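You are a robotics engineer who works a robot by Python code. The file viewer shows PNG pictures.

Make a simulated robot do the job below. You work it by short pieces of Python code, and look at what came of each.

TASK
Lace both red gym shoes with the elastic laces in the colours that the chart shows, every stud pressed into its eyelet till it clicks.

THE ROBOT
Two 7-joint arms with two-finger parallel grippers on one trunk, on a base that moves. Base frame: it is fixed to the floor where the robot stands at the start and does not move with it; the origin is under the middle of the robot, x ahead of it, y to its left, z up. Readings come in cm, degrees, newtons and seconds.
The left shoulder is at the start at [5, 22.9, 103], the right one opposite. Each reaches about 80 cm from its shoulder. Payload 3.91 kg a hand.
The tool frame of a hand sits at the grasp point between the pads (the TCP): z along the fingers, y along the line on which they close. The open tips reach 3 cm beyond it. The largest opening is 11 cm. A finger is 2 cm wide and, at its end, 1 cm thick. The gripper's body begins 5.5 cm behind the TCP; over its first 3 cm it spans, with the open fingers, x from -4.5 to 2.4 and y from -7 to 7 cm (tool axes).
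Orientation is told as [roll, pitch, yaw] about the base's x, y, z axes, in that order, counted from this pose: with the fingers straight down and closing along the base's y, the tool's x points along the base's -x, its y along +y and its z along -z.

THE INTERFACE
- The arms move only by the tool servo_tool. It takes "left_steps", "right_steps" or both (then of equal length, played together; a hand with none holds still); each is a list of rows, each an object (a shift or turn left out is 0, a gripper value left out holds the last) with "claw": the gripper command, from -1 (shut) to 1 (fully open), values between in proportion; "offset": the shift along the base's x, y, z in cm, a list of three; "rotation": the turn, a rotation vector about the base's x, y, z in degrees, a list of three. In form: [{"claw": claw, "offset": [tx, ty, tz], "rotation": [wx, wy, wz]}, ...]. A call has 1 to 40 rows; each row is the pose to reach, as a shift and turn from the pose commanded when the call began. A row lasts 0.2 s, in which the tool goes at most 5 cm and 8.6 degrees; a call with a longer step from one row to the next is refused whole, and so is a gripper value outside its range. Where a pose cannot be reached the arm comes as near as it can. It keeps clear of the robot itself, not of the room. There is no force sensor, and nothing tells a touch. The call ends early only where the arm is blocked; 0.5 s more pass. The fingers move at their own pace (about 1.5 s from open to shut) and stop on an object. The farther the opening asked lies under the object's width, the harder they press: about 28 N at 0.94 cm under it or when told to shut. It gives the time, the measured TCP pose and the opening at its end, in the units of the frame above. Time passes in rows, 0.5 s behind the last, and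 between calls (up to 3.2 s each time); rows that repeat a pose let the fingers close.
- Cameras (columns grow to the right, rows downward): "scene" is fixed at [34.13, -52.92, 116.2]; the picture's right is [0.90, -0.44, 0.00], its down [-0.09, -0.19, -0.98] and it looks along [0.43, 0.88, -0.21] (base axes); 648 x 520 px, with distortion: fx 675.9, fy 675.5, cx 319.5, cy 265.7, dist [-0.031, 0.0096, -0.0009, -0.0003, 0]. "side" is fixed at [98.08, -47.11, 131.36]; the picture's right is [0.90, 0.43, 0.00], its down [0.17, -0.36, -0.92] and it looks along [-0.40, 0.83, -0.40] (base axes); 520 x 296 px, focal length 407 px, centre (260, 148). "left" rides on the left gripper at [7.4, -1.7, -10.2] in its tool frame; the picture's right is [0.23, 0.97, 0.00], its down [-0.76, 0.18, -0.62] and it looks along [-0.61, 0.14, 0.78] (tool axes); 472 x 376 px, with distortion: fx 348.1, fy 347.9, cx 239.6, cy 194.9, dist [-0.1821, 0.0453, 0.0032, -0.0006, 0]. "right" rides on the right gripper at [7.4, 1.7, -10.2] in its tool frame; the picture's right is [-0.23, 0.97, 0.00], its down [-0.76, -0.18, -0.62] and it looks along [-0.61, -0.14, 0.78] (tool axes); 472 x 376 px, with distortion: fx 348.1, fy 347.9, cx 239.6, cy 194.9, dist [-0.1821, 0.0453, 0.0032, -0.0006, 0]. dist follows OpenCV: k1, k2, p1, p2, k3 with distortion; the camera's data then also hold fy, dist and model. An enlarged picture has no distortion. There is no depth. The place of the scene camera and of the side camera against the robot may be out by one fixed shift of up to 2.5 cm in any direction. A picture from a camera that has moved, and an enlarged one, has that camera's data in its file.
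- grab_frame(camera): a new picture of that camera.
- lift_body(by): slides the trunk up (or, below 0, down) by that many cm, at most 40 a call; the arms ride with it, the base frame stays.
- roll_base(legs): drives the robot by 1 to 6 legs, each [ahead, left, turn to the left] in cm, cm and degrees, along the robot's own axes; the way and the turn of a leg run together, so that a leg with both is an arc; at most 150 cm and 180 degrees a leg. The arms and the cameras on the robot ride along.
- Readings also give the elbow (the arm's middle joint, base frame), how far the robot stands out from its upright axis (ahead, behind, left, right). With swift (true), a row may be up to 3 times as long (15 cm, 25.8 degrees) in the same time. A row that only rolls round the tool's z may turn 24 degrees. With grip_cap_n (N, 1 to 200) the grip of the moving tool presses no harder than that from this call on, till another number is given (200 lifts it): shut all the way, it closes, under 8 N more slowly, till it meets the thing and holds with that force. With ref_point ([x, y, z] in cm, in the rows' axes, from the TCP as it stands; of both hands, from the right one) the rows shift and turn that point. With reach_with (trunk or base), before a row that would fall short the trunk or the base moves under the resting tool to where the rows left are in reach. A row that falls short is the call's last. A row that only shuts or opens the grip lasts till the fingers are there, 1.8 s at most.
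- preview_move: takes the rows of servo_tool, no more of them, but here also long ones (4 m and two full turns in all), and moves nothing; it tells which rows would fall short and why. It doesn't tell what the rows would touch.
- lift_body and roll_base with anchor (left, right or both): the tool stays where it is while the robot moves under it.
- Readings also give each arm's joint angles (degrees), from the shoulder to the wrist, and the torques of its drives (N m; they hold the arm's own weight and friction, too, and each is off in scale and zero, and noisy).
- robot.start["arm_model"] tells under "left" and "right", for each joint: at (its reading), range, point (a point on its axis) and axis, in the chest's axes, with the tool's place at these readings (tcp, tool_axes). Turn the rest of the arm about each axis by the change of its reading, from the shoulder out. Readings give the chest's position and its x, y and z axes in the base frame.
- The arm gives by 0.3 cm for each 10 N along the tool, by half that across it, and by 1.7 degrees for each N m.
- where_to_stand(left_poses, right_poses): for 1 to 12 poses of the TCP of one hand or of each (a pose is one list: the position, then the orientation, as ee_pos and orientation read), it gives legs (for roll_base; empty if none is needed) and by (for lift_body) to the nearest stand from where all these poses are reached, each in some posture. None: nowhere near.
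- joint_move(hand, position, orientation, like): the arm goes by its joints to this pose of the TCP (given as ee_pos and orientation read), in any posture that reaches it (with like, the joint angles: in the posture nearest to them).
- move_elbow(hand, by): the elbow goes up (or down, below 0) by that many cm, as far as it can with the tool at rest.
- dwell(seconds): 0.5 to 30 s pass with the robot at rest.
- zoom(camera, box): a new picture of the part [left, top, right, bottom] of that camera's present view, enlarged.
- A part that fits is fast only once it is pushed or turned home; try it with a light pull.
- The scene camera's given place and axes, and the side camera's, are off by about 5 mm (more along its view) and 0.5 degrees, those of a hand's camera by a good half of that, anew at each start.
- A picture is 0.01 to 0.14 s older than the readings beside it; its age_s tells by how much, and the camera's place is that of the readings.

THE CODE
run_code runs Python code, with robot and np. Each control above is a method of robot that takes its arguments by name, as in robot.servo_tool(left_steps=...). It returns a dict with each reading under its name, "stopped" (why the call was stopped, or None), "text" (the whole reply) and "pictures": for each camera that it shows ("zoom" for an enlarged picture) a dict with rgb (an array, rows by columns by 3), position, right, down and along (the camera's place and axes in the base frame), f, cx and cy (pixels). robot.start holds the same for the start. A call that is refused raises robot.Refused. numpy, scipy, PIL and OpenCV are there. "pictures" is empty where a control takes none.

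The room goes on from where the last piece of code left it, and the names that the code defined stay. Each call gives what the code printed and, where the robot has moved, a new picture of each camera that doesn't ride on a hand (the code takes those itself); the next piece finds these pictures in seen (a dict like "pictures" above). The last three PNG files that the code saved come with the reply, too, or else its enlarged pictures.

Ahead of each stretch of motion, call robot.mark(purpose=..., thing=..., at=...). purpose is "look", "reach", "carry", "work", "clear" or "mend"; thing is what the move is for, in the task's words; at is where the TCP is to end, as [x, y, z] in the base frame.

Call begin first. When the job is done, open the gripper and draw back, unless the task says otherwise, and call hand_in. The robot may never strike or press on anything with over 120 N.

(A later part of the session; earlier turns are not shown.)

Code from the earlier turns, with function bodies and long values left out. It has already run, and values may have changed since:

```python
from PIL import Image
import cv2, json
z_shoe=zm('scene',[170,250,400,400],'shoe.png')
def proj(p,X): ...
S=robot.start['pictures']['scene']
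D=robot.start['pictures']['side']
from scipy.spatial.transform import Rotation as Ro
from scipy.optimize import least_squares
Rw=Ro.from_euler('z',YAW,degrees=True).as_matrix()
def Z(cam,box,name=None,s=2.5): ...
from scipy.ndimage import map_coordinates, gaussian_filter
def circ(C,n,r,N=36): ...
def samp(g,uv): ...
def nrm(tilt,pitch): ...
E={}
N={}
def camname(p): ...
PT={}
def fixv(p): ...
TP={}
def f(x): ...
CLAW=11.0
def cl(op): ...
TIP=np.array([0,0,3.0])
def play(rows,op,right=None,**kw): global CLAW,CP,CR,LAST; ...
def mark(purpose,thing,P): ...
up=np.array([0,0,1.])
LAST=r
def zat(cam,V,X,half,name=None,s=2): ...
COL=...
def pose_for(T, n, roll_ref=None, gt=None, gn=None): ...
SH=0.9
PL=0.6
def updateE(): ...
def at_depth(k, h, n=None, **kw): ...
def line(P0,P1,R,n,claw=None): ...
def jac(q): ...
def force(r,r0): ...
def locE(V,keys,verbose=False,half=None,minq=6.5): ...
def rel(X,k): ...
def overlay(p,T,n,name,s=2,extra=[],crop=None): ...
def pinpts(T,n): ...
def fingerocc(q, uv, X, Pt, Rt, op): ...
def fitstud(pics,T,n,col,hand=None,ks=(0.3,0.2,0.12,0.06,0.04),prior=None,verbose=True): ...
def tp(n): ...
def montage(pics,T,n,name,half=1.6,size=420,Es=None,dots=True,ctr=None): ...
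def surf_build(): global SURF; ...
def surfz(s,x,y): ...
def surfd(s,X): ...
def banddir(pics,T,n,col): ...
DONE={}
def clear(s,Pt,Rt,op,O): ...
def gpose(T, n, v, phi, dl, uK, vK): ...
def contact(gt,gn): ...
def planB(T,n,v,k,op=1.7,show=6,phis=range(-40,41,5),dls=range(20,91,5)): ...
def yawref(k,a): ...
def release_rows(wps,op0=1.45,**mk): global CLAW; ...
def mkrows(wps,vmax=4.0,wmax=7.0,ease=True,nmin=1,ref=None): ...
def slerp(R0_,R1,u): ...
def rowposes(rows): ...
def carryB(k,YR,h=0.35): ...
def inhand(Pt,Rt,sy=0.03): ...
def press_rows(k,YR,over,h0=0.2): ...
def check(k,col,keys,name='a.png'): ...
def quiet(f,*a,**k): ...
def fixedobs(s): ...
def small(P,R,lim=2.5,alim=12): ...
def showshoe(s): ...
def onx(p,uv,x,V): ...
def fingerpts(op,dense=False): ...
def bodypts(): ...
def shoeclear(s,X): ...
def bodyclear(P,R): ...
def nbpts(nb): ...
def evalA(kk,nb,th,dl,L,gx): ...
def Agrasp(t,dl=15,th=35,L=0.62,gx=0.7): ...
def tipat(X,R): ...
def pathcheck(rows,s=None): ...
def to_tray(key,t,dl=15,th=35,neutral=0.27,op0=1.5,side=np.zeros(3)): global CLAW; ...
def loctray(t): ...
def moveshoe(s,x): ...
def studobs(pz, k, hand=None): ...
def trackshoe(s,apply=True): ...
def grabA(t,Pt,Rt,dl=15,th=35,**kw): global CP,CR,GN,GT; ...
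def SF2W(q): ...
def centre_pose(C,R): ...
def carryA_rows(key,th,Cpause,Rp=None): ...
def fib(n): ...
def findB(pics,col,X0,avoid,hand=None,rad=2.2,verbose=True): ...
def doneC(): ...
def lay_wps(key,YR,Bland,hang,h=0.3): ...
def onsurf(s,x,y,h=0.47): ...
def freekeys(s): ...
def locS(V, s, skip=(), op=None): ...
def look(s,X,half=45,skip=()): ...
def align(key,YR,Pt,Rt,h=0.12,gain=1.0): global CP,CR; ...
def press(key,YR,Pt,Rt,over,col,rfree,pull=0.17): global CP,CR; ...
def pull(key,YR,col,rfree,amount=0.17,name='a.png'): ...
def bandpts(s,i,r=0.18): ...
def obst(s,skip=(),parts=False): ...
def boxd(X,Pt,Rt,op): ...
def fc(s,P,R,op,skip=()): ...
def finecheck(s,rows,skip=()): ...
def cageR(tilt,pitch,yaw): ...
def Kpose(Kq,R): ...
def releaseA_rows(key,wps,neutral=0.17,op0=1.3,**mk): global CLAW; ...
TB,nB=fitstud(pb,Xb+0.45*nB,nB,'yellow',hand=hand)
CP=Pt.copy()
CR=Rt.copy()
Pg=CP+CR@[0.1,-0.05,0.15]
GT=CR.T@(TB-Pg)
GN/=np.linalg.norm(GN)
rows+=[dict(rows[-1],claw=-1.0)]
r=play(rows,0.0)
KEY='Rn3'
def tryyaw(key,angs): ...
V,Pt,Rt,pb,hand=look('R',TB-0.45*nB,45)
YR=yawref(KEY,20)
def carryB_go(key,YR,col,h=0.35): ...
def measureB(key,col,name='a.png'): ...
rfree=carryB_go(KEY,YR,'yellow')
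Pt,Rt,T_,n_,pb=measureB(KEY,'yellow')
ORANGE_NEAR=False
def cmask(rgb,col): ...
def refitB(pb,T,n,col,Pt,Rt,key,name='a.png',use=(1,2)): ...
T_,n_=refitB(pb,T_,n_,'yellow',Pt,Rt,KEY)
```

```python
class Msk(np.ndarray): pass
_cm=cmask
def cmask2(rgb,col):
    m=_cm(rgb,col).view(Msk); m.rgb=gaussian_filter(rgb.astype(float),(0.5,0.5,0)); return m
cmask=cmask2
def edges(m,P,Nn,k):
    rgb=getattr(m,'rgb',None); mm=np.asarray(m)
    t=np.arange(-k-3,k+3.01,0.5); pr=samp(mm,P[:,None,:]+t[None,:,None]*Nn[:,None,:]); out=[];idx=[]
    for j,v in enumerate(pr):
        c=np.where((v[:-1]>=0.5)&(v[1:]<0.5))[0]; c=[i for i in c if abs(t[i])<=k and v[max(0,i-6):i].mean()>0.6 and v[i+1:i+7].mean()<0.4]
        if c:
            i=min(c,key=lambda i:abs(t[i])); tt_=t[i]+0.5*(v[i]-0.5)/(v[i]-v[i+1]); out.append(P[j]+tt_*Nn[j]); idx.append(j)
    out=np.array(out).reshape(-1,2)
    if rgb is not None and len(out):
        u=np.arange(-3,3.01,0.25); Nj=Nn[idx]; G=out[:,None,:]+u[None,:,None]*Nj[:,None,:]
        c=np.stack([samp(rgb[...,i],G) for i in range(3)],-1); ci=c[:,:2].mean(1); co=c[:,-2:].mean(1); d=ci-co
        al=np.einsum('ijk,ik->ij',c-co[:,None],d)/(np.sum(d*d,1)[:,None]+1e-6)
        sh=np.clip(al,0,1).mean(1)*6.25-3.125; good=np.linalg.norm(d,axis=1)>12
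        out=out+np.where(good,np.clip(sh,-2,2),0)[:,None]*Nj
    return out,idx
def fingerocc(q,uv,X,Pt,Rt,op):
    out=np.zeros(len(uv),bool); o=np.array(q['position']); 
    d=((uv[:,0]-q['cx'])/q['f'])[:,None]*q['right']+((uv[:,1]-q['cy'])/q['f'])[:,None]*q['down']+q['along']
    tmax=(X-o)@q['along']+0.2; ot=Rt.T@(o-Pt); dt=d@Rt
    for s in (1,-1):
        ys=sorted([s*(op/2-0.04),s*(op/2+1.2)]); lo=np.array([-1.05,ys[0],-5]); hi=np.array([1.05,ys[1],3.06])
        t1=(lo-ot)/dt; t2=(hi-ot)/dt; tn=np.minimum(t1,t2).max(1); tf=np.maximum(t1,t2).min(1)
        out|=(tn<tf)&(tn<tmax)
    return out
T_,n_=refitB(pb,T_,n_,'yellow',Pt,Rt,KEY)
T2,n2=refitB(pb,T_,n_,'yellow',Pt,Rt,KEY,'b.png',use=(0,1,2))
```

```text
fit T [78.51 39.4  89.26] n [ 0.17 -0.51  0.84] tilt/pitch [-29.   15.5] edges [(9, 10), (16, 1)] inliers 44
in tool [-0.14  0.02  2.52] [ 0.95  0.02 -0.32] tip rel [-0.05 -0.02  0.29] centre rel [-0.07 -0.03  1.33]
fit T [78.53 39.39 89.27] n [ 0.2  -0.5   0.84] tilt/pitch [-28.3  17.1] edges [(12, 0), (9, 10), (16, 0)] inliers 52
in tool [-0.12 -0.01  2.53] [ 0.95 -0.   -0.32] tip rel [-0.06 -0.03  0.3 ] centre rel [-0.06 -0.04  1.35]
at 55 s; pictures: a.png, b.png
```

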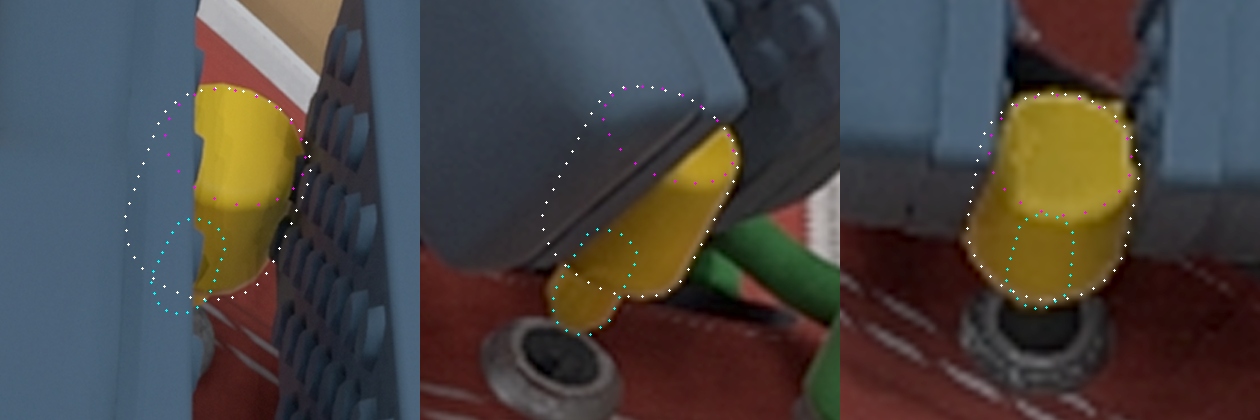

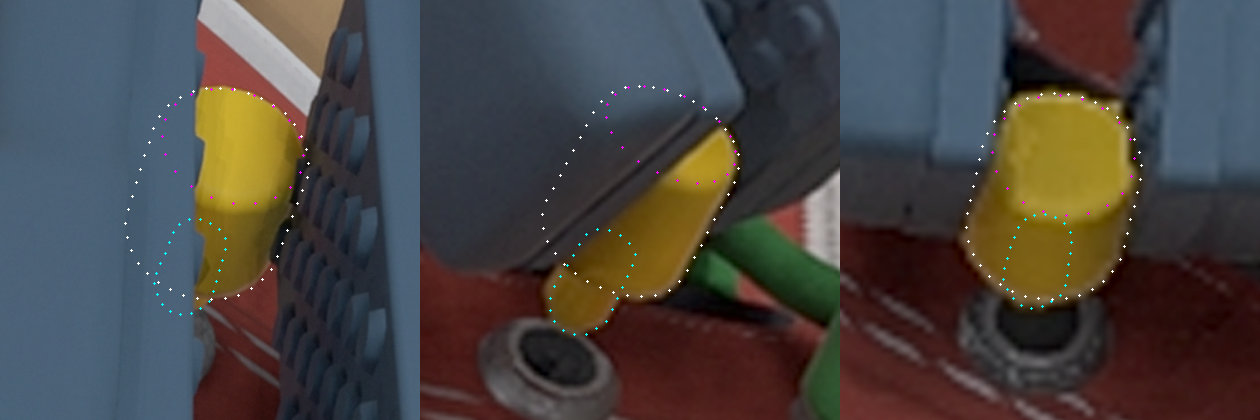

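```python
def seatfit(key,col,name=None):
    V,P1,R1,pb,hand=look(key[0],E[key]+0.45*N[key],45,(key,))
    pr=lambda T,n:np.r_[(n-N[key])/0.05,rel(T-SH*n,key)[:2]/0.1]
    T,n=fitstud(pb,E[key]+SH*N[key],N[key],col,hand=hand,prior=pr,ks=(0.3,0.15,0.08,0.05,0.04),verbose=False)
    u=rel(T-SH*n,key); uh=rel(P1+R1@(GT-SH*GN),key); print('  underside: outline',u,'inl',fitstud.inl,'by hand',uh)
    if name: montage(pb,E[key]+SH*N[key],N[key],name,half=1.2,size=340)
    return u,uh
def press(key,YR,Pt,Rt,over,col,rfree,name=None):
    global CP,CR
    CP=Pt.copy(); CR=Rt.copy()
    P0,Re=at_depth(key,0.08,roll_ref=YR); Pe,Re=at_depth(key,-PL-over,roll_ref=YR); small(Pe,Re,1.8,8)
    mark('work',col+' lace: press its stud into the eyelet',Pe)
    r=play(line(CP,P0,Re,1)+line(P0,Pe,Re,4),0.0); F=force(r,rfree); print('  press force',F,round(F@N[key],1))
    quiet(trackshoe,key[0])
    return seatfit(key,col,name)
def pull(key,YR,col,rfree,amount=0.2,name='a.png'):
    Pp,Rp=at_depth(key,-PL+amount,roll_ref=YR); small(Pp,Rp,0.9,1)
    mark('work',col+' lace: light pull on its stud',Pp)
    r=play(line(CP,Pp,Rp,2),0.0); F=force(r,rfree); print('  pull force',F,round(F@N[key],1))
    showshoe(key[0])
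    return seatfit(key,col,name)
GT=Rt.T@(T2-Pt); GN=Rt.T@n2
u,uh=press(KEY,YR,Pt,Rt,0.3,'yellow',rfree,'b.png')
if u[2]<0.08: u,uh=pull(KEY,YR,'yellow',rfree)
```

```text
t 56.8 rows 5 stop None | read-cmd [-0.07 -0.2   0.38] [-0.54 -0.28  0.28] open 0.75 q [80.4, 80.3, -98.0, 101.4, -59.8, 48.2, -58.1] elbow [49.6, 66.69, 114.4]
  press force [-1.43  4.99 -4.37] -6.5
loc Rn1 Rn4 ex [-0.02  0.02 -0.04] sd [0.03 0.03 0.06] maxres 0.4 true-cmd [ 0.02 -0.14  0.42] [-0.48 -0.43  0.24]
  underside: outline [ 0.   -0.01  0.07] inl 50 by hand [-0.    0.09  0.15]
t 57.6 rows 2 stop None | read-cmd [-0.11 -0.11 -0.06] [ 0.02 -0.05  0.  ] open 0.75 q [80.6, 80.1, -97.9, 101.5, -60.4, 48.6, -57.5] elbow [49.6, 66.69, 114.4]
  pull force [-1.51  1.77  2.11] 0.6
scene [('Rn0', [-0.03, 0.01]), ('Rn1', [-0.02, 0.01]), ('Rn2', [-0.01, 0.01])]
side [('Rn0', [-0.05, 0.01]), ('Rn1', [-0.05, 0.01]), ('Rn2', [-0.05, 0.02])]
loc Rn0 Rn1 Rn4 ex [ 0.03 -0.06 -0.13] sd [0.03 0.03 0.05] maxres 1.5 true-cmd [-0.02  0.1   0.03] [ 0.01 -0.23  0.08]
  underside: outline [-0.06 -0.06  0.05] inl 49 by hand [-0.01  0.1   0.18]
at 58 s; pictures: scene, side, b.png, a.png
```

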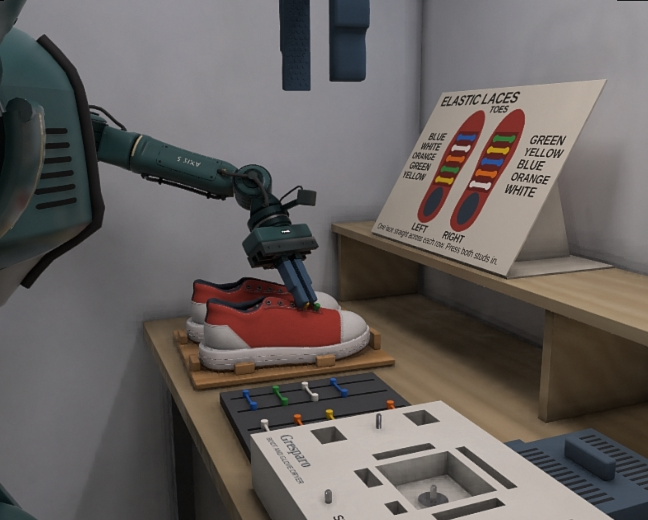

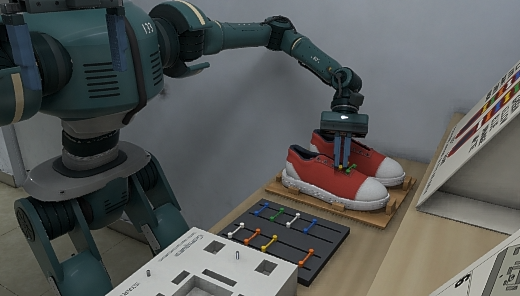

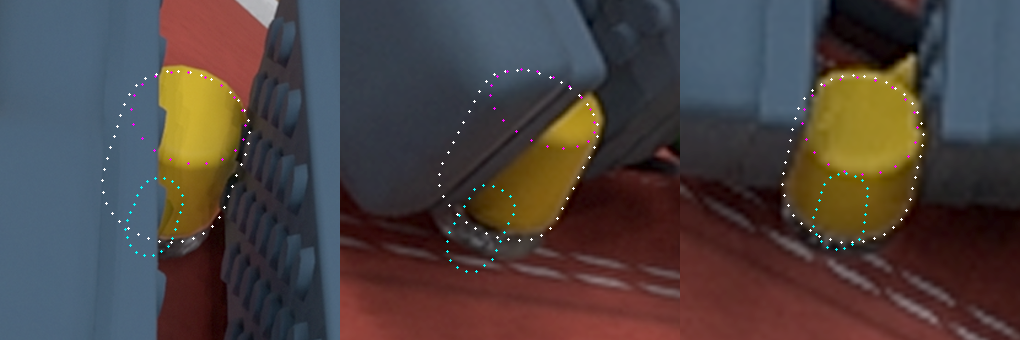

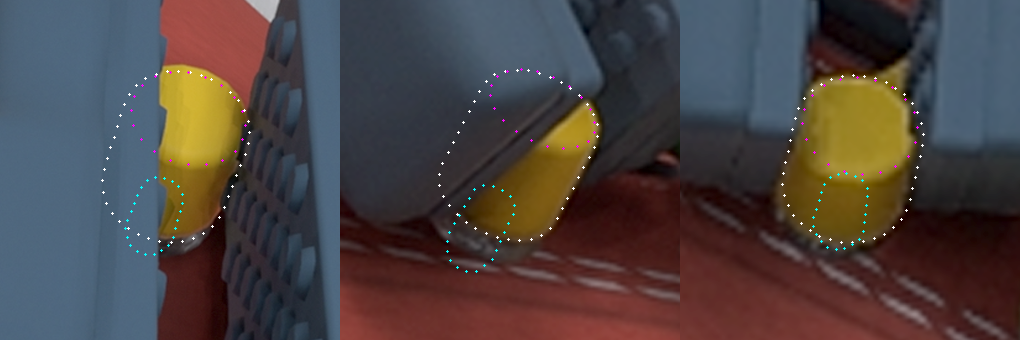

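```python
Pp,Rp=at_depth(KEY,-PL+0.34,roll_ref=YR); small(Pp,Rp,0.3,1)
r=play(line(CP,Pp,Rp,1),0.0); F=force(r,rfree); print(F,F@N[KEY]); showshoe('R')
u,uh=seatfit(KEY,'yellow','a.png')
```

```text
t 58.2 rows 1 stop None | read-cmd [-0.3  -0.    0.09] [ 0.18  0.08 -0.06] open 0.75 q [80.8, 80.0, -97.8, 101.7, -60.6, 48.9, -57.1] elbow [49.45, 66.31, 114.18]
[0.56 1.24 3.84] 2.725728525574077
scene [('Rn0', [-0.07, -0.07]), ('Rn1', [-0.06, -0.08]), ('Rn2', [-0.04, -0.1])]
side [('Rn0', [-0.09, -0.07]), ('Rn1', [-0.1, -0.08]), ('Rn2', [-0.11, -0.09])]
NO FEATURES
  underside: outline [-0.14 -0.06  0.27] inl 38 by hand [-0.23 -0.08  0.28]
at 58 s; pictures: scene, side, a.png
```

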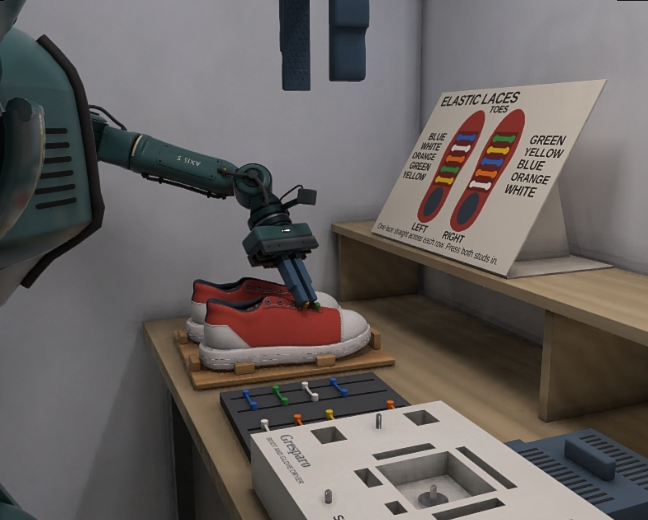

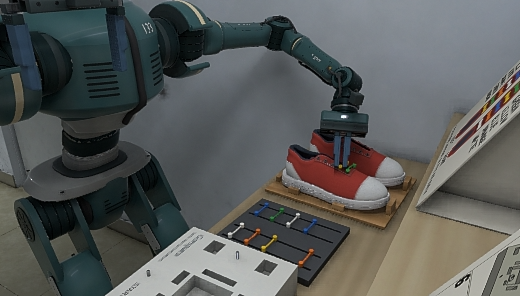

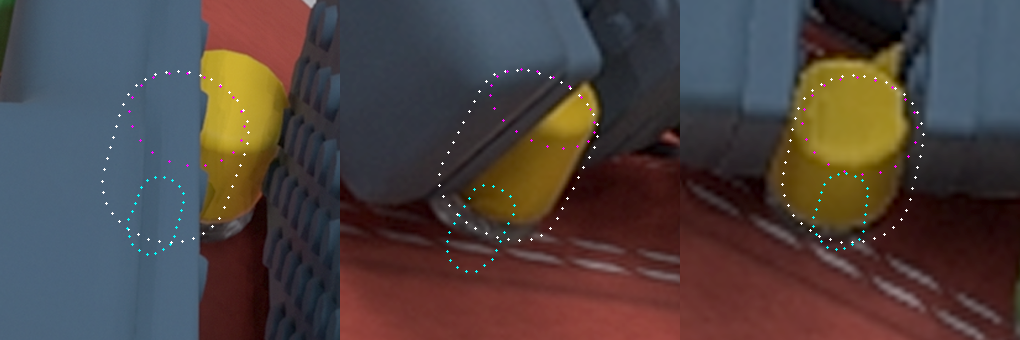

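```python
DONE[KEY]='yellow'
def evalA(kk,th,dl,L,gx,thg=40):
    P,R,gt,gn=Agrasp('t22f',dl,thg,L,gx)
    P2,R2=pose_for(E[kk]+SH*N[kk],N[kk],roll_ref=yawref(kk,th),gt=gt,gn=gn); bc=bodyclear(P2,R2)
    print(kk,'th',th,'dl',dl,'gx',gx,fc(kk[0],P2,R2,0.74,(kk,)),fc(kk[0],P2,R2,1.3,(kk,))[2],bc,tp(-R2[:,2]))
for th,dl,gx in [(38,15,0.78),(42,15,0.78),(42,20,0.78),(45,20,0.78)]: evalA('Rf2',th,dl,0.62,gx)
```

```text
Rf2 th 38 dl 15 gx 0.78 [0.4, 0.54, 0.23, 0.93] 0.21 {'R': 7.3, 'L': 3.2, 'Rbox': 6.6, 'Lbox': 1.8, 'wall': 12.3, 'shelf': 9.1, 'dryer': 99.0} [34.5 20.7]
Rf2 th 42 dl 15 gx 0.78 [0.4, 0.54, 0.33, 1.01] 0.32 {'R': 7.1, 'L': 2.8, 'Rbox': 6.5, 'Lbox': 1.5, 'wall': 12.1, 'shelf': 8.7, 'dryer': 99.0} [34.9 21.9]
Rf2 th 42 dl 20 gx 0.78 [0.39, 0.59, 0.26, 0.98] 0.25 {'R': 7.0, 'L': 3.4, 'Rbox': 6.9, 'Lbox': 2.3, 'wall': 13.7, 'shelf': 7.7, 'dryer': 99.0} [30.4 24.4]
Rf2 th 45 dl 20 gx 0.78 [0.39, 0.6, 0.33, 1.04] 0.33 {'R': 7.2, 'L': 3.2, 'Rbox': 6.8, 'Lbox': 2.1, 'wall': 13.5, 'shelf': 7.4, 'dryer': 99.0} [30.8 25.5]
at 58 s; pictures: none, as the robot has not moved
```

```python
def to_tray(key,t,g,neutral=0.3,op0=1.25):
    global CLAW
    Pg,Rg,gt,gn=Agrasp(t,**g)
    n=N[key]; P0=CP-neutral*n; X0=P0+CR@TIP; X3=Pg+Rg@TIP
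    X1=X0+1.1*n-0.7*CR[:,2]; R1=slerp(CR,Rg,0.0)
    top=max(X1[2]+1.2,91.0 if key[0]=='L' else 0)
    X2=np.array([0.5*X1[0]+0.5*X3[0],35.0,top]); R2=slerp(CR,Rg,0.7 if key[0]=='L' else 0.55)
    wps=[(tipat(X1,R1),R1,op0+0.1)]
    if key[0]=='L':
        Xa=np.array([0.85*X1[0]+0.15*X3[0],46.5,93.2]); Ra=slerp(CR,Rg,0.3); wps.append((tipat(Xa,Ra),Ra,1.9))
    wps+=[(tipat(X2,R2),R2,1.9),(Pg+4.2*up+[0,0.6,0],Rg,1.9),(Pg+1.2*up,Rg,1.9)]
    off=[round(float(x),3) for x in P0-CP]
    pre=[dict(offset=off,rotation=[0,0,0],claw=-1.0),dict(offset=off,rotation=[0,0,0],claw=cl(op0))]
    c0=CP.copy(); CP[:]=P0; CLAW=op0
    rows,op=mkrows(wps,vmax=3.8); CP[:]=c0
    for r_ in rows: r_['offset']=[round(a+b,3) for a,b in zip(r_['offset'],off)]
    return pre+rows,op,(Pg,Rg)
def safe(rows,skip=(),fmin=0.03,bmin=1.2,start=0):
    o=[]
    for (P,R),r_ in list(zip(rowposes(rows),rows))[start:]:
        op=max(0.74,(r_.get('claw',-1)+1)*5.5); bc=bodyclear(P,R); F=P+fingerpts(op)@R.T
        o.append([min(shoeclear('R',F),shoeclear('L',F)),min(boxd(obst(s,skip),P,R,op).min() for s in 'RL'),min(bc['R'],bc['L']),min(bc['wall'],bc['shelf'],bc['dryer'])])
    o=np.array(o); txt=robot.preview_move(left_steps=rows)['text']
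    print(len(rows),'rows; least clearance finger-shoe, finger-studs, body-shoe, room',o.min(0),txt)
    assert txt.startswith('every row') and o[:,:2].min()>fmin and o[:,2:].min()>bmin
def fetch(key,t,g,neutral=0.3):
    rows,op,(Pg,Rg)=to_tray(key,t,g,neutral); safe(rows,(key,))
    mark('reach',COL[t[:3]]+' lace',Pg); play(rows,op)
    V,Pt,Rt,obs=loctray(t); assert any(o[1]==t for o in obs)
    trackshoe(key[0])
    i=key[2]; Xc=(E[key[0]+'n'+i]+E[key[0]+'f'+i])/2
    pb=[zat('scene',S,[Xc],54),zat('side',D,[Xc],44)]; montage(pb,Xc,up,'b.png',half=3.2,size=520,dots=False,ctr=Xc)
    return Pt,Rt
G=dict(dl=18,th=44,L=0.62,gx=0.77)
Pt,Rt=fetch('Rn3','t13f',G,0.33)
```

```text
17 rows; least clearance finger-shoe, finger-studs, body-shoe, room [ 0.12 -0.05  2.7   9.2 ] every row is in reach
Traceback (most recent call last):
  File "code70", line 36, in <module>
    Pt,Rt=fetch('Rn3','t13f',G,0.33)
          ~~~~~^^^^^^^^^^^^^^^^^^^^^
  File "code70", line 28, in fetch
    rows,op,(Pg,Rg)=to_tray(key,t,g,neutral); safe(rows,(key,))
                                              ~~~~^^^^^^^^^^^^^
  File "code70", line 26, in safe
    assert txt.startswith('every row') and o[:,:2].min()>fmin and o[:,2:].min()>bmin
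           ^^^^^^^^^^^^^^^^^^^^^^^^^^^^^^^^^^^^^^^^^^^^^^^^^^^^^^^^^^^^^^^^^^^^^^^^^
AssertionError
at 58 s; pictures: scene, side
```

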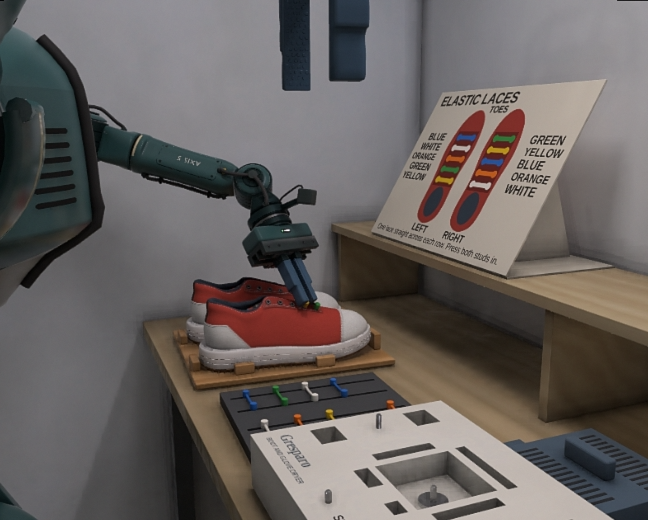

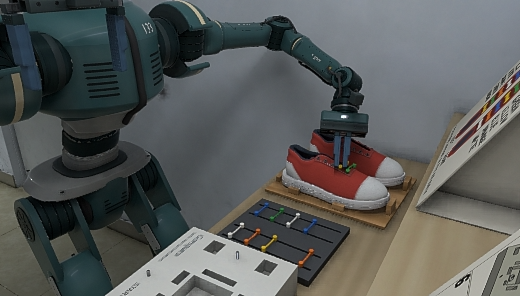

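```python
def obst(s,skip=(),parts=False):
    eye=[];st=[];bd=[]
    for k in E:
        if k[0]!=s or k in skip: continue
        eye+=[circ(E[k]-0.02*N[k],N[k],0.3,10),circ(E[k]-0.12*N[k],N[k],0.41,10)]
        if k in DONE: st.append(nbpts(k))
    for i in range(5):
        if all(s+a+str(i) in DONE and s+a+str(i) not in skip for a in 'nf'): bd.append(bandpts(s,i))
    far=[np.array([[0,0,0.]])]
    if parts: return np.vstack(eye),np.vstack(st+far),np.vstack(bd+far)
    return np.vstack(eye+st+bd)
Pt,Rt=fetch('Rn3','t13f',G,0.33)
r=grabA('t13f',Pt,Rt,**G)
```

```text
17 rows; least clearance finger-shoe, finger-studs, body-shoe, room [0.12 0.06 2.7  9.2 ] every row is in reach
t 62.8 rows 17 stop None | read-cmd [-0.06 -0.15  0.17] [-0.21 -0.39  0.24] open 1.85 q [87.5, 30.4, -111.2, 85.5, -86.8, 84.9, 11.6] elbow [66.82, 47.08, 113.7]
['t13f', 't13n', 't12n', 't11n']
loc: ex [-0.04 -0.03 -0.12  0.    0.01  0.02] maxres 0.5 true-cmd [ 0.08 -0.1   0.27] [-0.11 -0.34  0.07]
  scene Rn3 [ 0.05 -0.13] 53;shoe R moved [ 0.12  0.29 -0.08] n 4 maxres 2.2
t 64.3 rows 4 stop None | read-cmd [-0.06  0.02  0.01] [0.18 0.26 0.23] open 0.76 q [85.8, 29.9, -111.7, 84.0, -87.5, 83.9, 11.0] elbow [66.66, 46.67, 113.17]
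in hand [0.6  0.02 2.39] [-0.31  0.01 -0.95] plan [ 0.58 -0.    2.41] [-0.31  0.   -0.95] inl 29
at 64 s; pictures: scene, side, b.png, a.png
```

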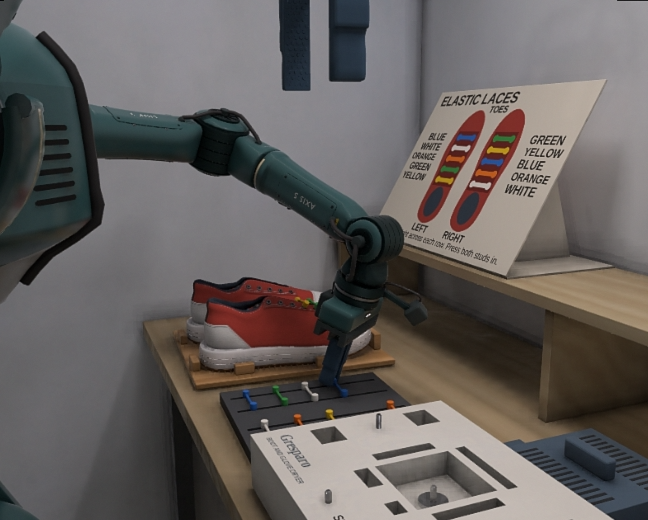

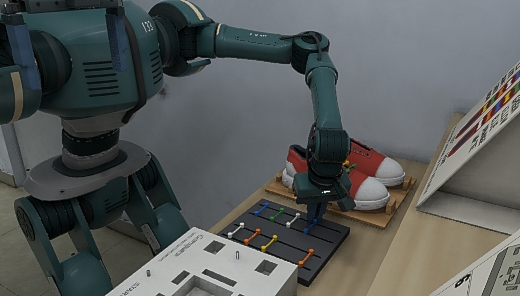

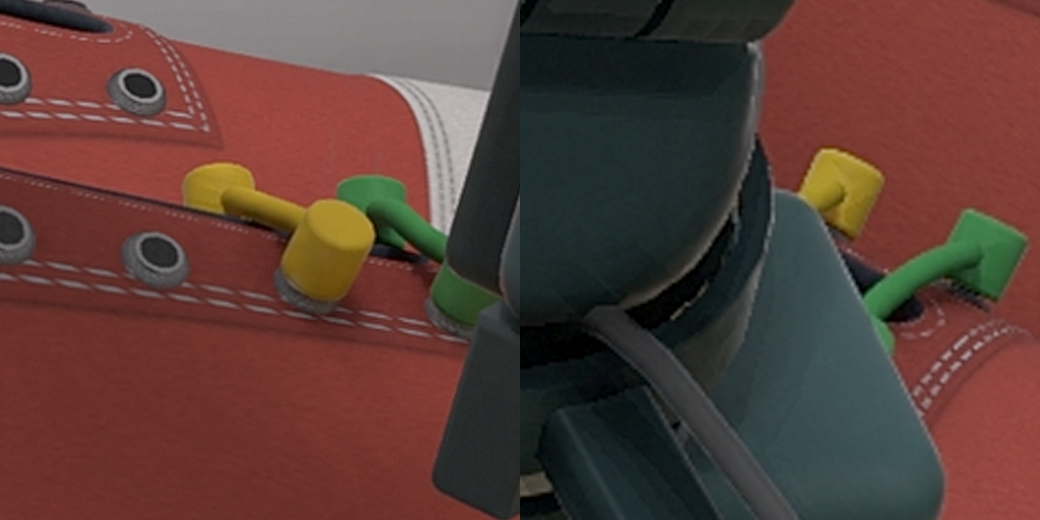

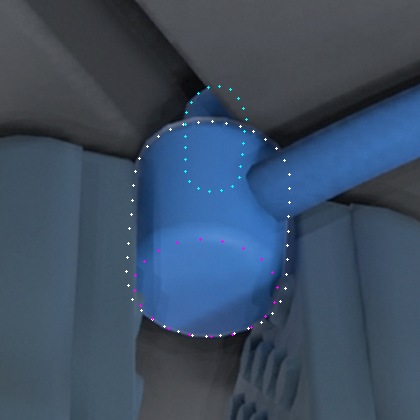

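```python
zn=Z('scene',[170,250,400,400])
A_=z_shoe['rgb']; B_=zn['rgb']
im=np.dstack([cv2.cvtColor(A_,cv2.COLOR_RGB2GRAY),cv2.cvtColor(B_,cv2.COLOR_RGB2GRAY),cv2.cvtColor(B_,cv2.COLOR_RGB2GRAY)])
Image.fromarray(cv2.resize((255*(im[150:450,30:480]/255.)**0.7).astype(np.uint8),None,fx=3,fy=3,interpolation=cv2.INTER_CUBIC)).save('a.png')
showshoe('R'); print({k:(Rw.T@(E[k]-PT[k])).round(2).tolist() for k in ('Rn0','Rn4')})
```

```text
scene [('Rn0', [-0.02, 0.02]), ('Rn1', [-0.0, 0.01]), ('Rn2', [0.01, -0.0])]
side []
{'Rn0': [0.15, 0.34, 0.0], 'Rn4': [0.15, 0.36, 0.0]}
at 64 s; pictures: a.png
```

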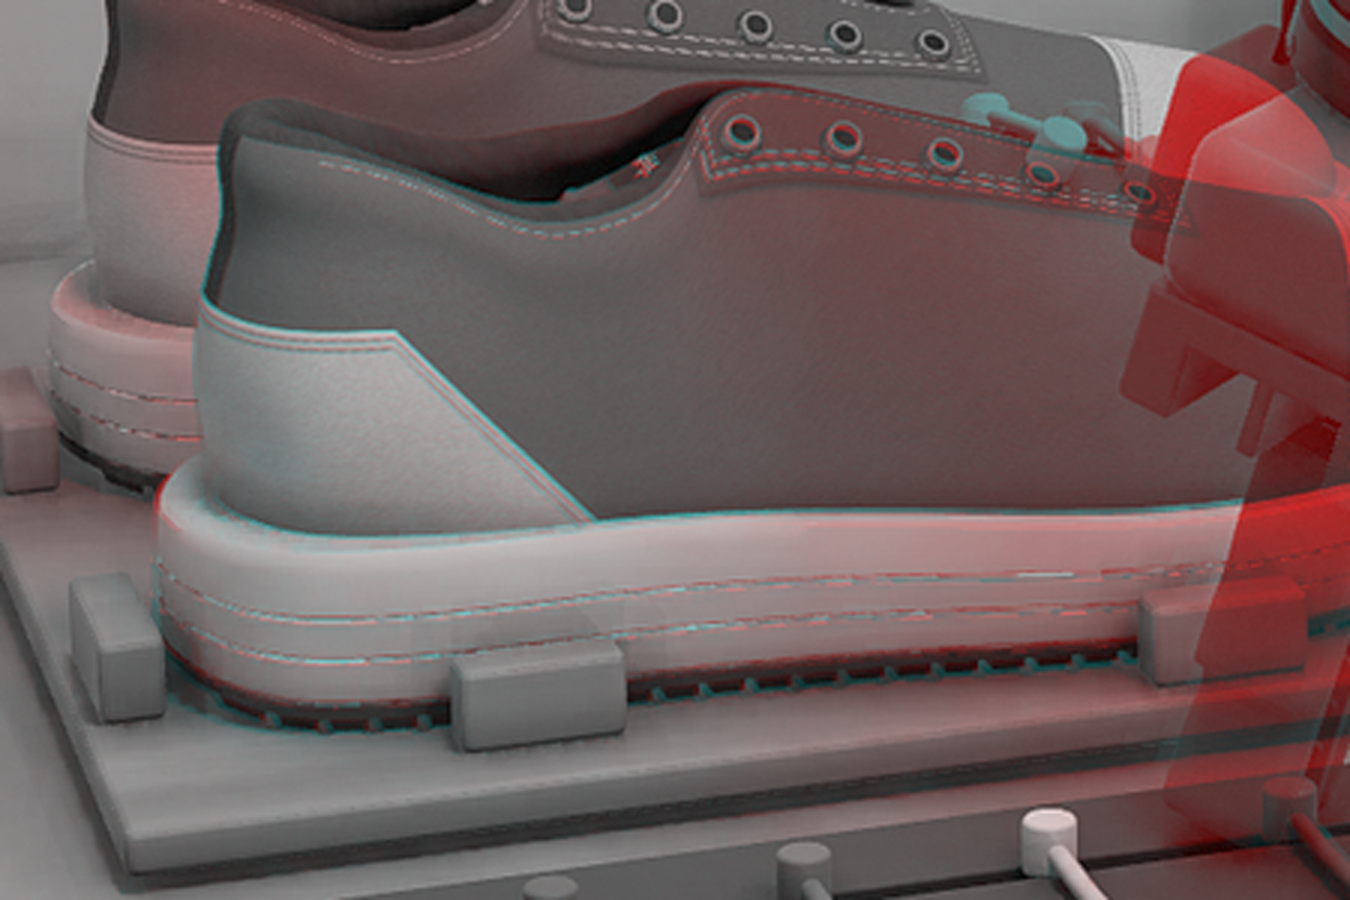

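```python
Ecur={k:v.copy() for k,v in E.items()}
updateE(); E0={k:v.copy() for k,v in E.items()}; N0={k:nrm(*TP[k]) for k in E}
POSE={'R':np.array([0.12,0.05,0.08,0,0,0.]),'L':np.zeros(6)}
def xform(s,x):
    c=(E0[s+'n2']+E0[s+'f2'])/2; Rr=Rw@Ro.from_rotvec(x[3:],degrees=True).as_matrix()@Rw.T
    return lambda X:c+Rr@(X-c)+x[:3],Rr
def setshoe(s,x):
    POSE[s]=np.array(x); f,Rr=xform(s,x)
    for k in E:
        if k[0]==s: E[k]=f(E0[k]); N[k]=Rr@N0[k]
    surf_build()
setshoe('R',POSE['R']); setshoe('L',POSE['L'])
def trackshoe(s,apply=True):
    for it in range(2):
        o=fixedobs(s); obs=[(fixv(p),E0[k],c_,0.4,camname(p)) for p,k,c_,d in o]
        for cam,V,h in (('scene',S,54),('side',D,44)):
            ks=[k for k in DONE if k[:2]==s+'n']
            if ks:
                pz=zat(cam,V,[(E[s+'n0']+E[s+'n4'])/2+[0,0,0.5]],h)
                for k in ks:
                    so=studobs(pz,k)
                    if so is not None and so[2]>34 and np.abs(so[1]).max()<0.3: obs.append((fixv(pz),E0[k]+SH*N0[k],so[0],1.0,cam))
        if not obs: print('shoe not seen'); return
        x0=POSE[s]
        def f(x):
            g,_=xform(s,x)
            return np.r_[np.concatenate([(proj(q,g(X))[0]-uv)/sg for q,X,uv,sg,c in obs]),(x-x0)/[.15,.15,.15,.5,.5,.5],x[2:5]/[.08,.5,.4]]
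        r_=least_squares(f,x0,loss='soft_l1'); d=np.abs(r_.x-x0)[:3].max(); setshoe(s,r_.x)
        if d<0.08: break
    print('shoe',s,r_.x.round(2),'n',[sum(o[4]==c for o in obs) for c in ('scene','side')],'maxres',np.abs(r_.fun).max().round(1))
trackshoe('R')
def carryA(key,th,col,h=0.4,bx=-0.8):
    s=key[0]; YR=yawref(key,th); Ph,Rh=at_depth(key,h,roll_ref=YR); ref=GT-0.45*GN; Ch=Ph+Rh@ref; C0=CP+CR@ref
    q=Rw.T@E[s+'n'+key[2]]; Bl=onsurf(s,q[0]+bx,q[1]+0.9)
    C4=Bl+Rw@[-0.1,1.5,3.1]; ztop=max(C4[2]+1.3,94.6 if s=='L' else 0)
    Rb_=slerp(CR,Rh,0.25); Rc=slerp(CR,Rh,0.75)
    C2=np.array([0.6*C0[0]+0.4*C4[0],max(C0[1]+2,0.5*(C0[1]+35.5)-1),89.5+(1 if s=='L' else 0)]); C3=np.array([0.1*C0[0]+0.9*C4[0],38 if s=='R' else 41,ztop])
    C5=0.5*(C4+Ch)+Rw@[0.1,0.25,0.25]
    wps=[(CP+2.5*up,CR,None),(centre_pose(C2,Rb_),Rb_,None),(centre_pose(C3,Rc),Rc,None)]
    if s=='L': C35=C4+Rw@[0,-3.5,1.6]; R35=slerp(CR,Rh,0.95); wps.append((centre_pose(C35,R35),R35,None))
    wps+=[(centre_pose(C4,Rh),Rh,None),(centre_pose(C5,Rh),Rh,None),(Ph,Rh,None)]
    rows1,op=mkrows(wps[:-2],vmax=3.0,ref=ref)
    # the last stretch slowly, so that the free stud is laid down gently
    tail=[]
    for u in (0.22,0.48,0.72,0.9,1.0):
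        C=(1-u)**2*C4+2*u*(1-u)*(2*C5-0.5*(C4+Ch))+u*u*Ch; tail+=line(centre_pose(C,Rh),centre_pose(C,Rh),Rh,1,claw=0)
    rows=rows1+tail; safe(rows)
    print('pin over surface',min(surfd(s,P+R@(GT-1.5*GN))[0] for P,R in rowposes(rows)[-6:]).round(2))
    mark('carry',col+' lace',at_depth(key,-PL,roll_ref=YR)[0]); r=play(rows,0.0)
    return YR,r
def lookA(key,col,name='a.png'):
    trackshoe(key[0]); Xc=(E[key]+E[key[0]+'n'+key[2]])/2+[0,0,1]
    V,Pt,Rt,pb,hand=look(key[0],Xc,95,skip=(key,))
    e=rel(Pt+Rt@(GT-1.5*GN),key); print('tip rel',e)
    montage(pb,Pt+Rt@GT,Rt@GN,name,half=3.3,size=440,ctr=Xc)
    return Pt,Rt,e,pb
KEY='Rf2'; COLN='blue'
YR,rfree=carryA(KEY,41,COLN,h=0.45)
Pt,Rt,e,pb=lookA(KEY,COLN)
```

```text
shoe R [ 0.09  0.03  0.09 -0.1  -0.41 -0.29] n [4, 0] maxres 1.6
15 rows; least clearance finger-shoe, finger-studs, body-shoe, room [1.08 0.68 3.9  7.7 ] every row is in reach
pin over surface 0.64
t 67.8 rows 15 stop None | read-cmd [-0.13  0.23 -0.12] [ 0.12 -0.04 -0.12] open 0.76 q [81.6, 63.4, -98.0, 67.3, -52.9, 93.8, -56.3] elbow [56.97, 61.77, 113.27]
shoe R [ 0.13 -0.07  0.02 -0.08 -0.11 -0.72] n [5, 4] maxres 1.4
loc Rf0 Rn1 Rf1 Rn2 Rf3 Rf4 ex [ 0.15 -0.09 -0.12] sd [0.03 0.04 0.03] maxres 2.2 true-cmd [-0.11  0.13 -0.09] [ 0.08  0.09 -0.16]
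tip rel [-0.21  0.18  0.57]
at 69 s; pictures: scene, side, a.png
```

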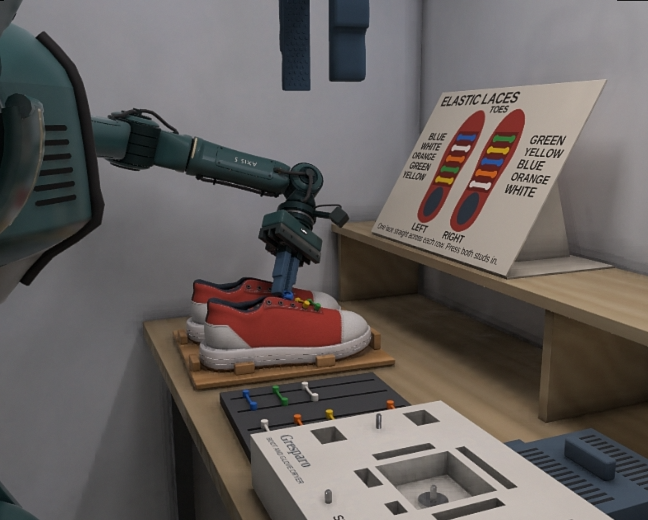

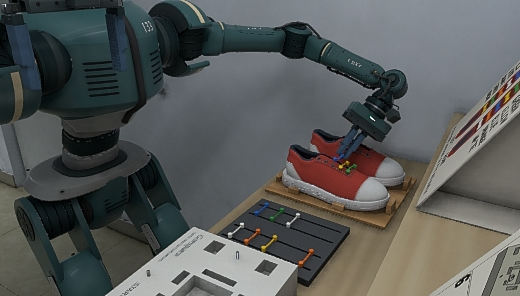

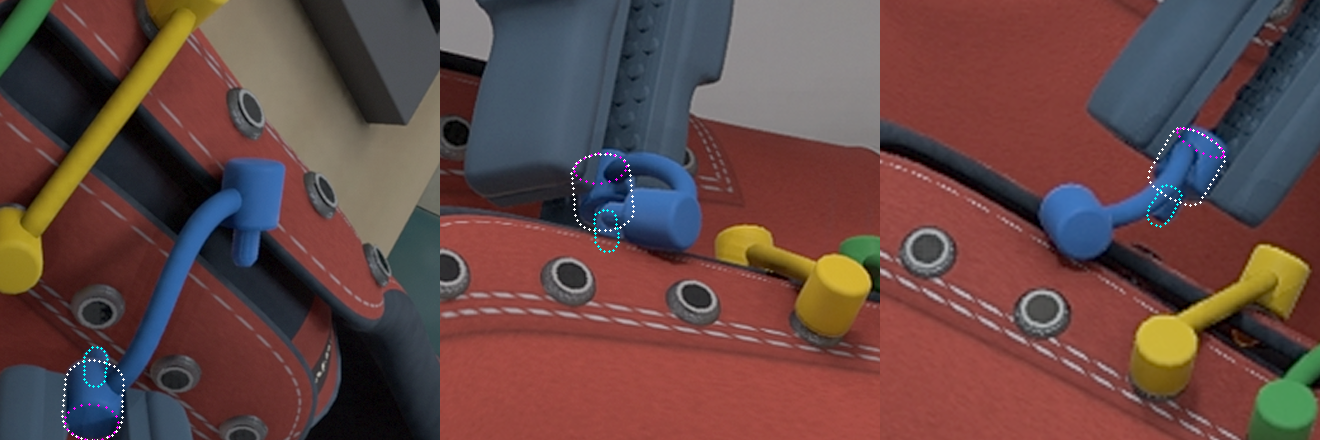

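```python
hand=(Pt,Rt,LAST['left_opening']); Xc=(E['Rf2']+E['Rn2'])/2+[0,0,1]
TB,nB,vB=findB(pb,'blue',Xc,doneC()+[Pt+Rt@(GT-0.45*GN)],hand)
montage(pb,TB,nB,'a.png',half=1.6,size=380)
print(Rw.T@(Pt+Rt@(GT-0.45*GN)))
```

```text
B centre [70.48 51.2  89.15] axis [ 0.67 -0.73  0.08] yaw(top to toe) 43 elev 5 band [0.72 0.68 0.14] inl [123, 73, 71] over surf [0.42]
[70.66 55.01 88.63]
at 69 s; pictures: a.png
```

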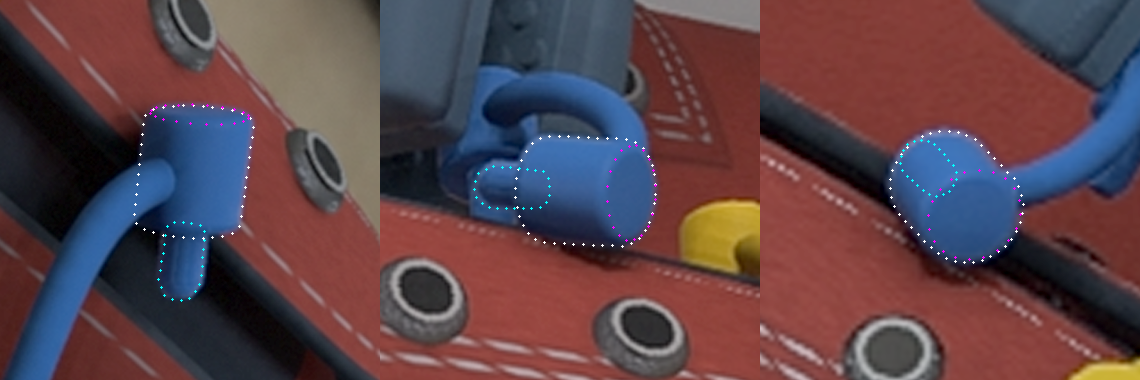

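```python
CP=Pt.copy(); CR=Rt.copy(); ref=GT-0.45*GN
C0=CP+CR@ref; Ct=SF2W([70.6,52.65,93.05])
mark('mend','blue lace: lay its free stud down again',centre_pose(Ct,CR))
rows,op=mkrows([(centre_pose(0.5*(C0+Ct)+Rw@[0,0.35,0.1],CR),CR,None),(centre_pose(Ct,CR),CR,None)],vmax=1.2,ref=ref); safe(rows)
r=play(rows,op)
Xc=Ct+Rw@[0,-1,-2.2]
V,Pt,Rt,pb,hand=look('R',Xc,95)
TB,nB,vB=findB(pb,'blue',Xc-[0,0,1],doneC()+[Pt+Rt@ref],hand); print('A',Rw.T@(Pt+Rt@ref))
montage(pb,TB,nB,'a.png',half=3,size=400,ctr=Xc)
```

```text
5 rows; least clearance finger-shoe, finger-studs, body-shoe, room [2.12 1.13 4.6  7.7 ] every row is in reach
t 70.3 rows 5 stop None | read-cmd [-0.19  0.04 -0.1 ] [ 0.04 -0.13  0.04] open 0.76 q [85.9, 64.9, -95.7, 73.8, -52.8, 96.0, -48.6] elbow [56.59, 62.03, 114.61]
loc Rn0 Rn1 Rf1 Rn2 Rf2 Rn3 Rf3 Rf4 ex [ 0.03 -0.04 -0.21] sd [0.03 0.04 0.03] maxres 1.7 true-cmd [-0.08  0.1   0.  ] [ 0.1  -0.12  0.05]
B centre [70.63 51.31 89.96] axis [ 0.24 -0.97 -0.04] yaw(top to toe) 14 elev -2 band [ 0.03 -0.03  1.  ] inl [154, 129, 91] over surf [1.23]
A [70.51 52.74 93.05]
at 70 s; pictures: scene, side, a.png
```

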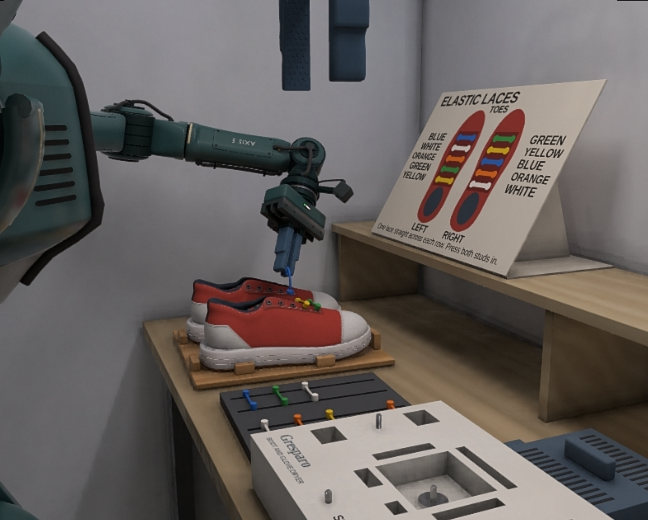

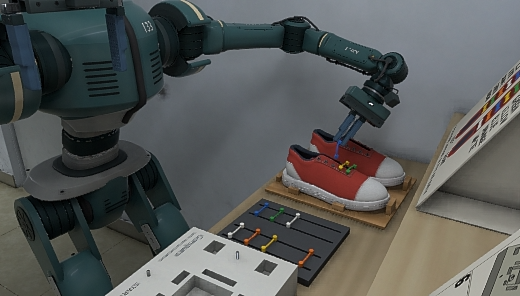

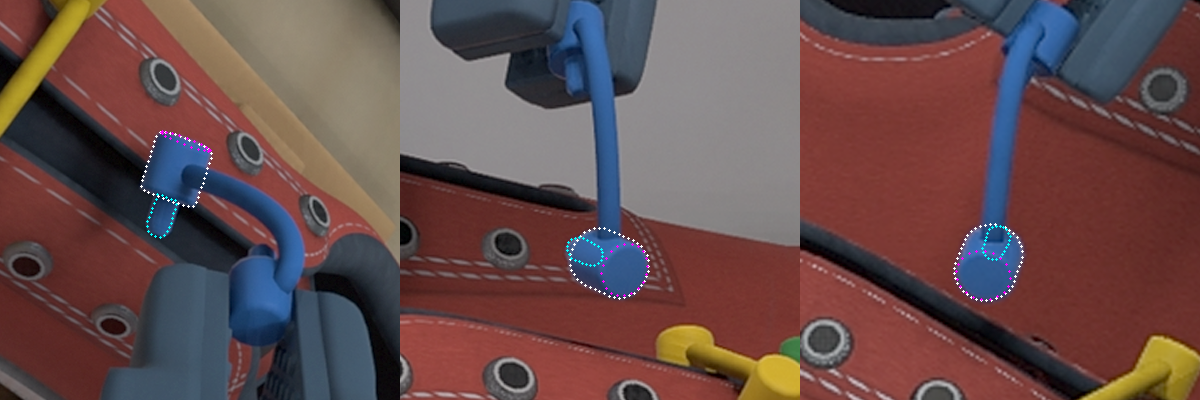

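```python
def Rz(a): return Ro.from_euler('z',a,degrees=True).as_matrix()
def land_rows(key,YR,Bl,hang,turn,h=0.4):
    # rows from the touchdown on; returns the touchdown pose too
    Ph,Rh=at_depth(key,h,roll_ref=YR); ref=GT-0.45*GN; Ch=Ph+Rh@ref
    R4=Rz(turn)@Rh; C4=Bl-Rz(turn)@hang
    a=C4-Bl; b=Ch-Bl; tail=[]
    for u,w in ((0.14,0.1),(0.32,0.28),(0.52,0.5),(0.72,0.73),(0.89,0.92),(1.0,1.0)):
        d=(1-u)*a/np.linalg.norm(a)+u*b/np.linalg.norm(b); d/=np.linalg.norm(d)
        L=(1-u)*np.linalg.norm(a)+u*np.linalg.norm(b)-1.6*u*(1-u)
        R=slerp(R4,Rh,w); P=centre_pose(Bl+L*d,R); tail+=line(P,P,R,1,claw=0)
    return (centre_pose(C4,R4),R4,None),tail
CP=Pt.copy(); CR=Rt.copy()
hang=(TB-0.45*nB)-(Pt+Rt@ref)
Bl=onsurf('R',70.55,50.95)
w4,tail=land_rows(KEY,YR,Bl,hang,-25,0.35)
rows,op=mkrows([(w4[0]+[0,0,0.45],w4[1],None),w4],vmax=0.8,ref=ref); rows+=tail; safe(rows)
print([ (Rw.T@(P+R@ref)).round(1).tolist() for P,R in rowposes(rows)])
mark('carry','blue lace',at_depth(KEY,-PL,roll_ref=YR)[0])
rfree=play(rows,0.0)
Pt,Rt,e,pb=lookA(KEY,COLN)
hand=(Pt,Rt,LAST['left_opening']); Xc=(E['Rf2']+E['Rn2'])/2+[0,0,1]
TB,nB,vB=findB(pb,'blue',Xc,doneC()+[Pt+Rt@(GT-0.45*GN)],hand)
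```

```text
12 rows; least clearance finger-shoe, finger-studs, body-shoe, room [1.46 0.6  3.8  2.9 ] every row is in reach
[[70.7, 52.6, 93.0], [70.8, 52.5, 93.0], [71.0, 52.3, 92.9], [71.0, 52.3, 92.7], [71.1, 52.3, 92.5], [71.1, 52.3, 92.2], [71.0, 52.7, 91.9], [71.0, 53.2, 91.3], [71.0, 53.8, 90.6], [70.9, 54.3, 89.7], [70.9, 54.6, 89.0], [70.9, 54.7, 88.6]]
t 73.2 rows 12 stop None | read-cmd [ 0.08 -0.11 -0.08] [-0.12  0.27  0.04] open 0.76 q [81.4, 62.0, -97.7, 65.5, -52.6, 94.7, -56.4] elbow [57.61, 61.07, 112.96]
shoe R [ 0.14 -0.07  0.   -0.07 -0.02 -0.81] n [5, 5] maxres 1.3
loc Rf0 Rn1 Rn2 Rn3 Rf3 Rf4 ex [ 0.11  0.13 -0.03] sd [0.03 0.03 0.03] maxres 1.6 true-cmd [ 0.21 -0.09  0.05] [-0.21  0.18  0.03]
tip rel [ 0.19 -0.12  0.38]
B centre [71.05 51.07 89.03] axis [-0.02 -0.87  0.5 ] yaw(top to toe) -1 elev 30 band [0.65 0.37 0.67] inl [129, 109, 68] over surf [0.51]
at 74 s; pictures: scene, side, a.png
```

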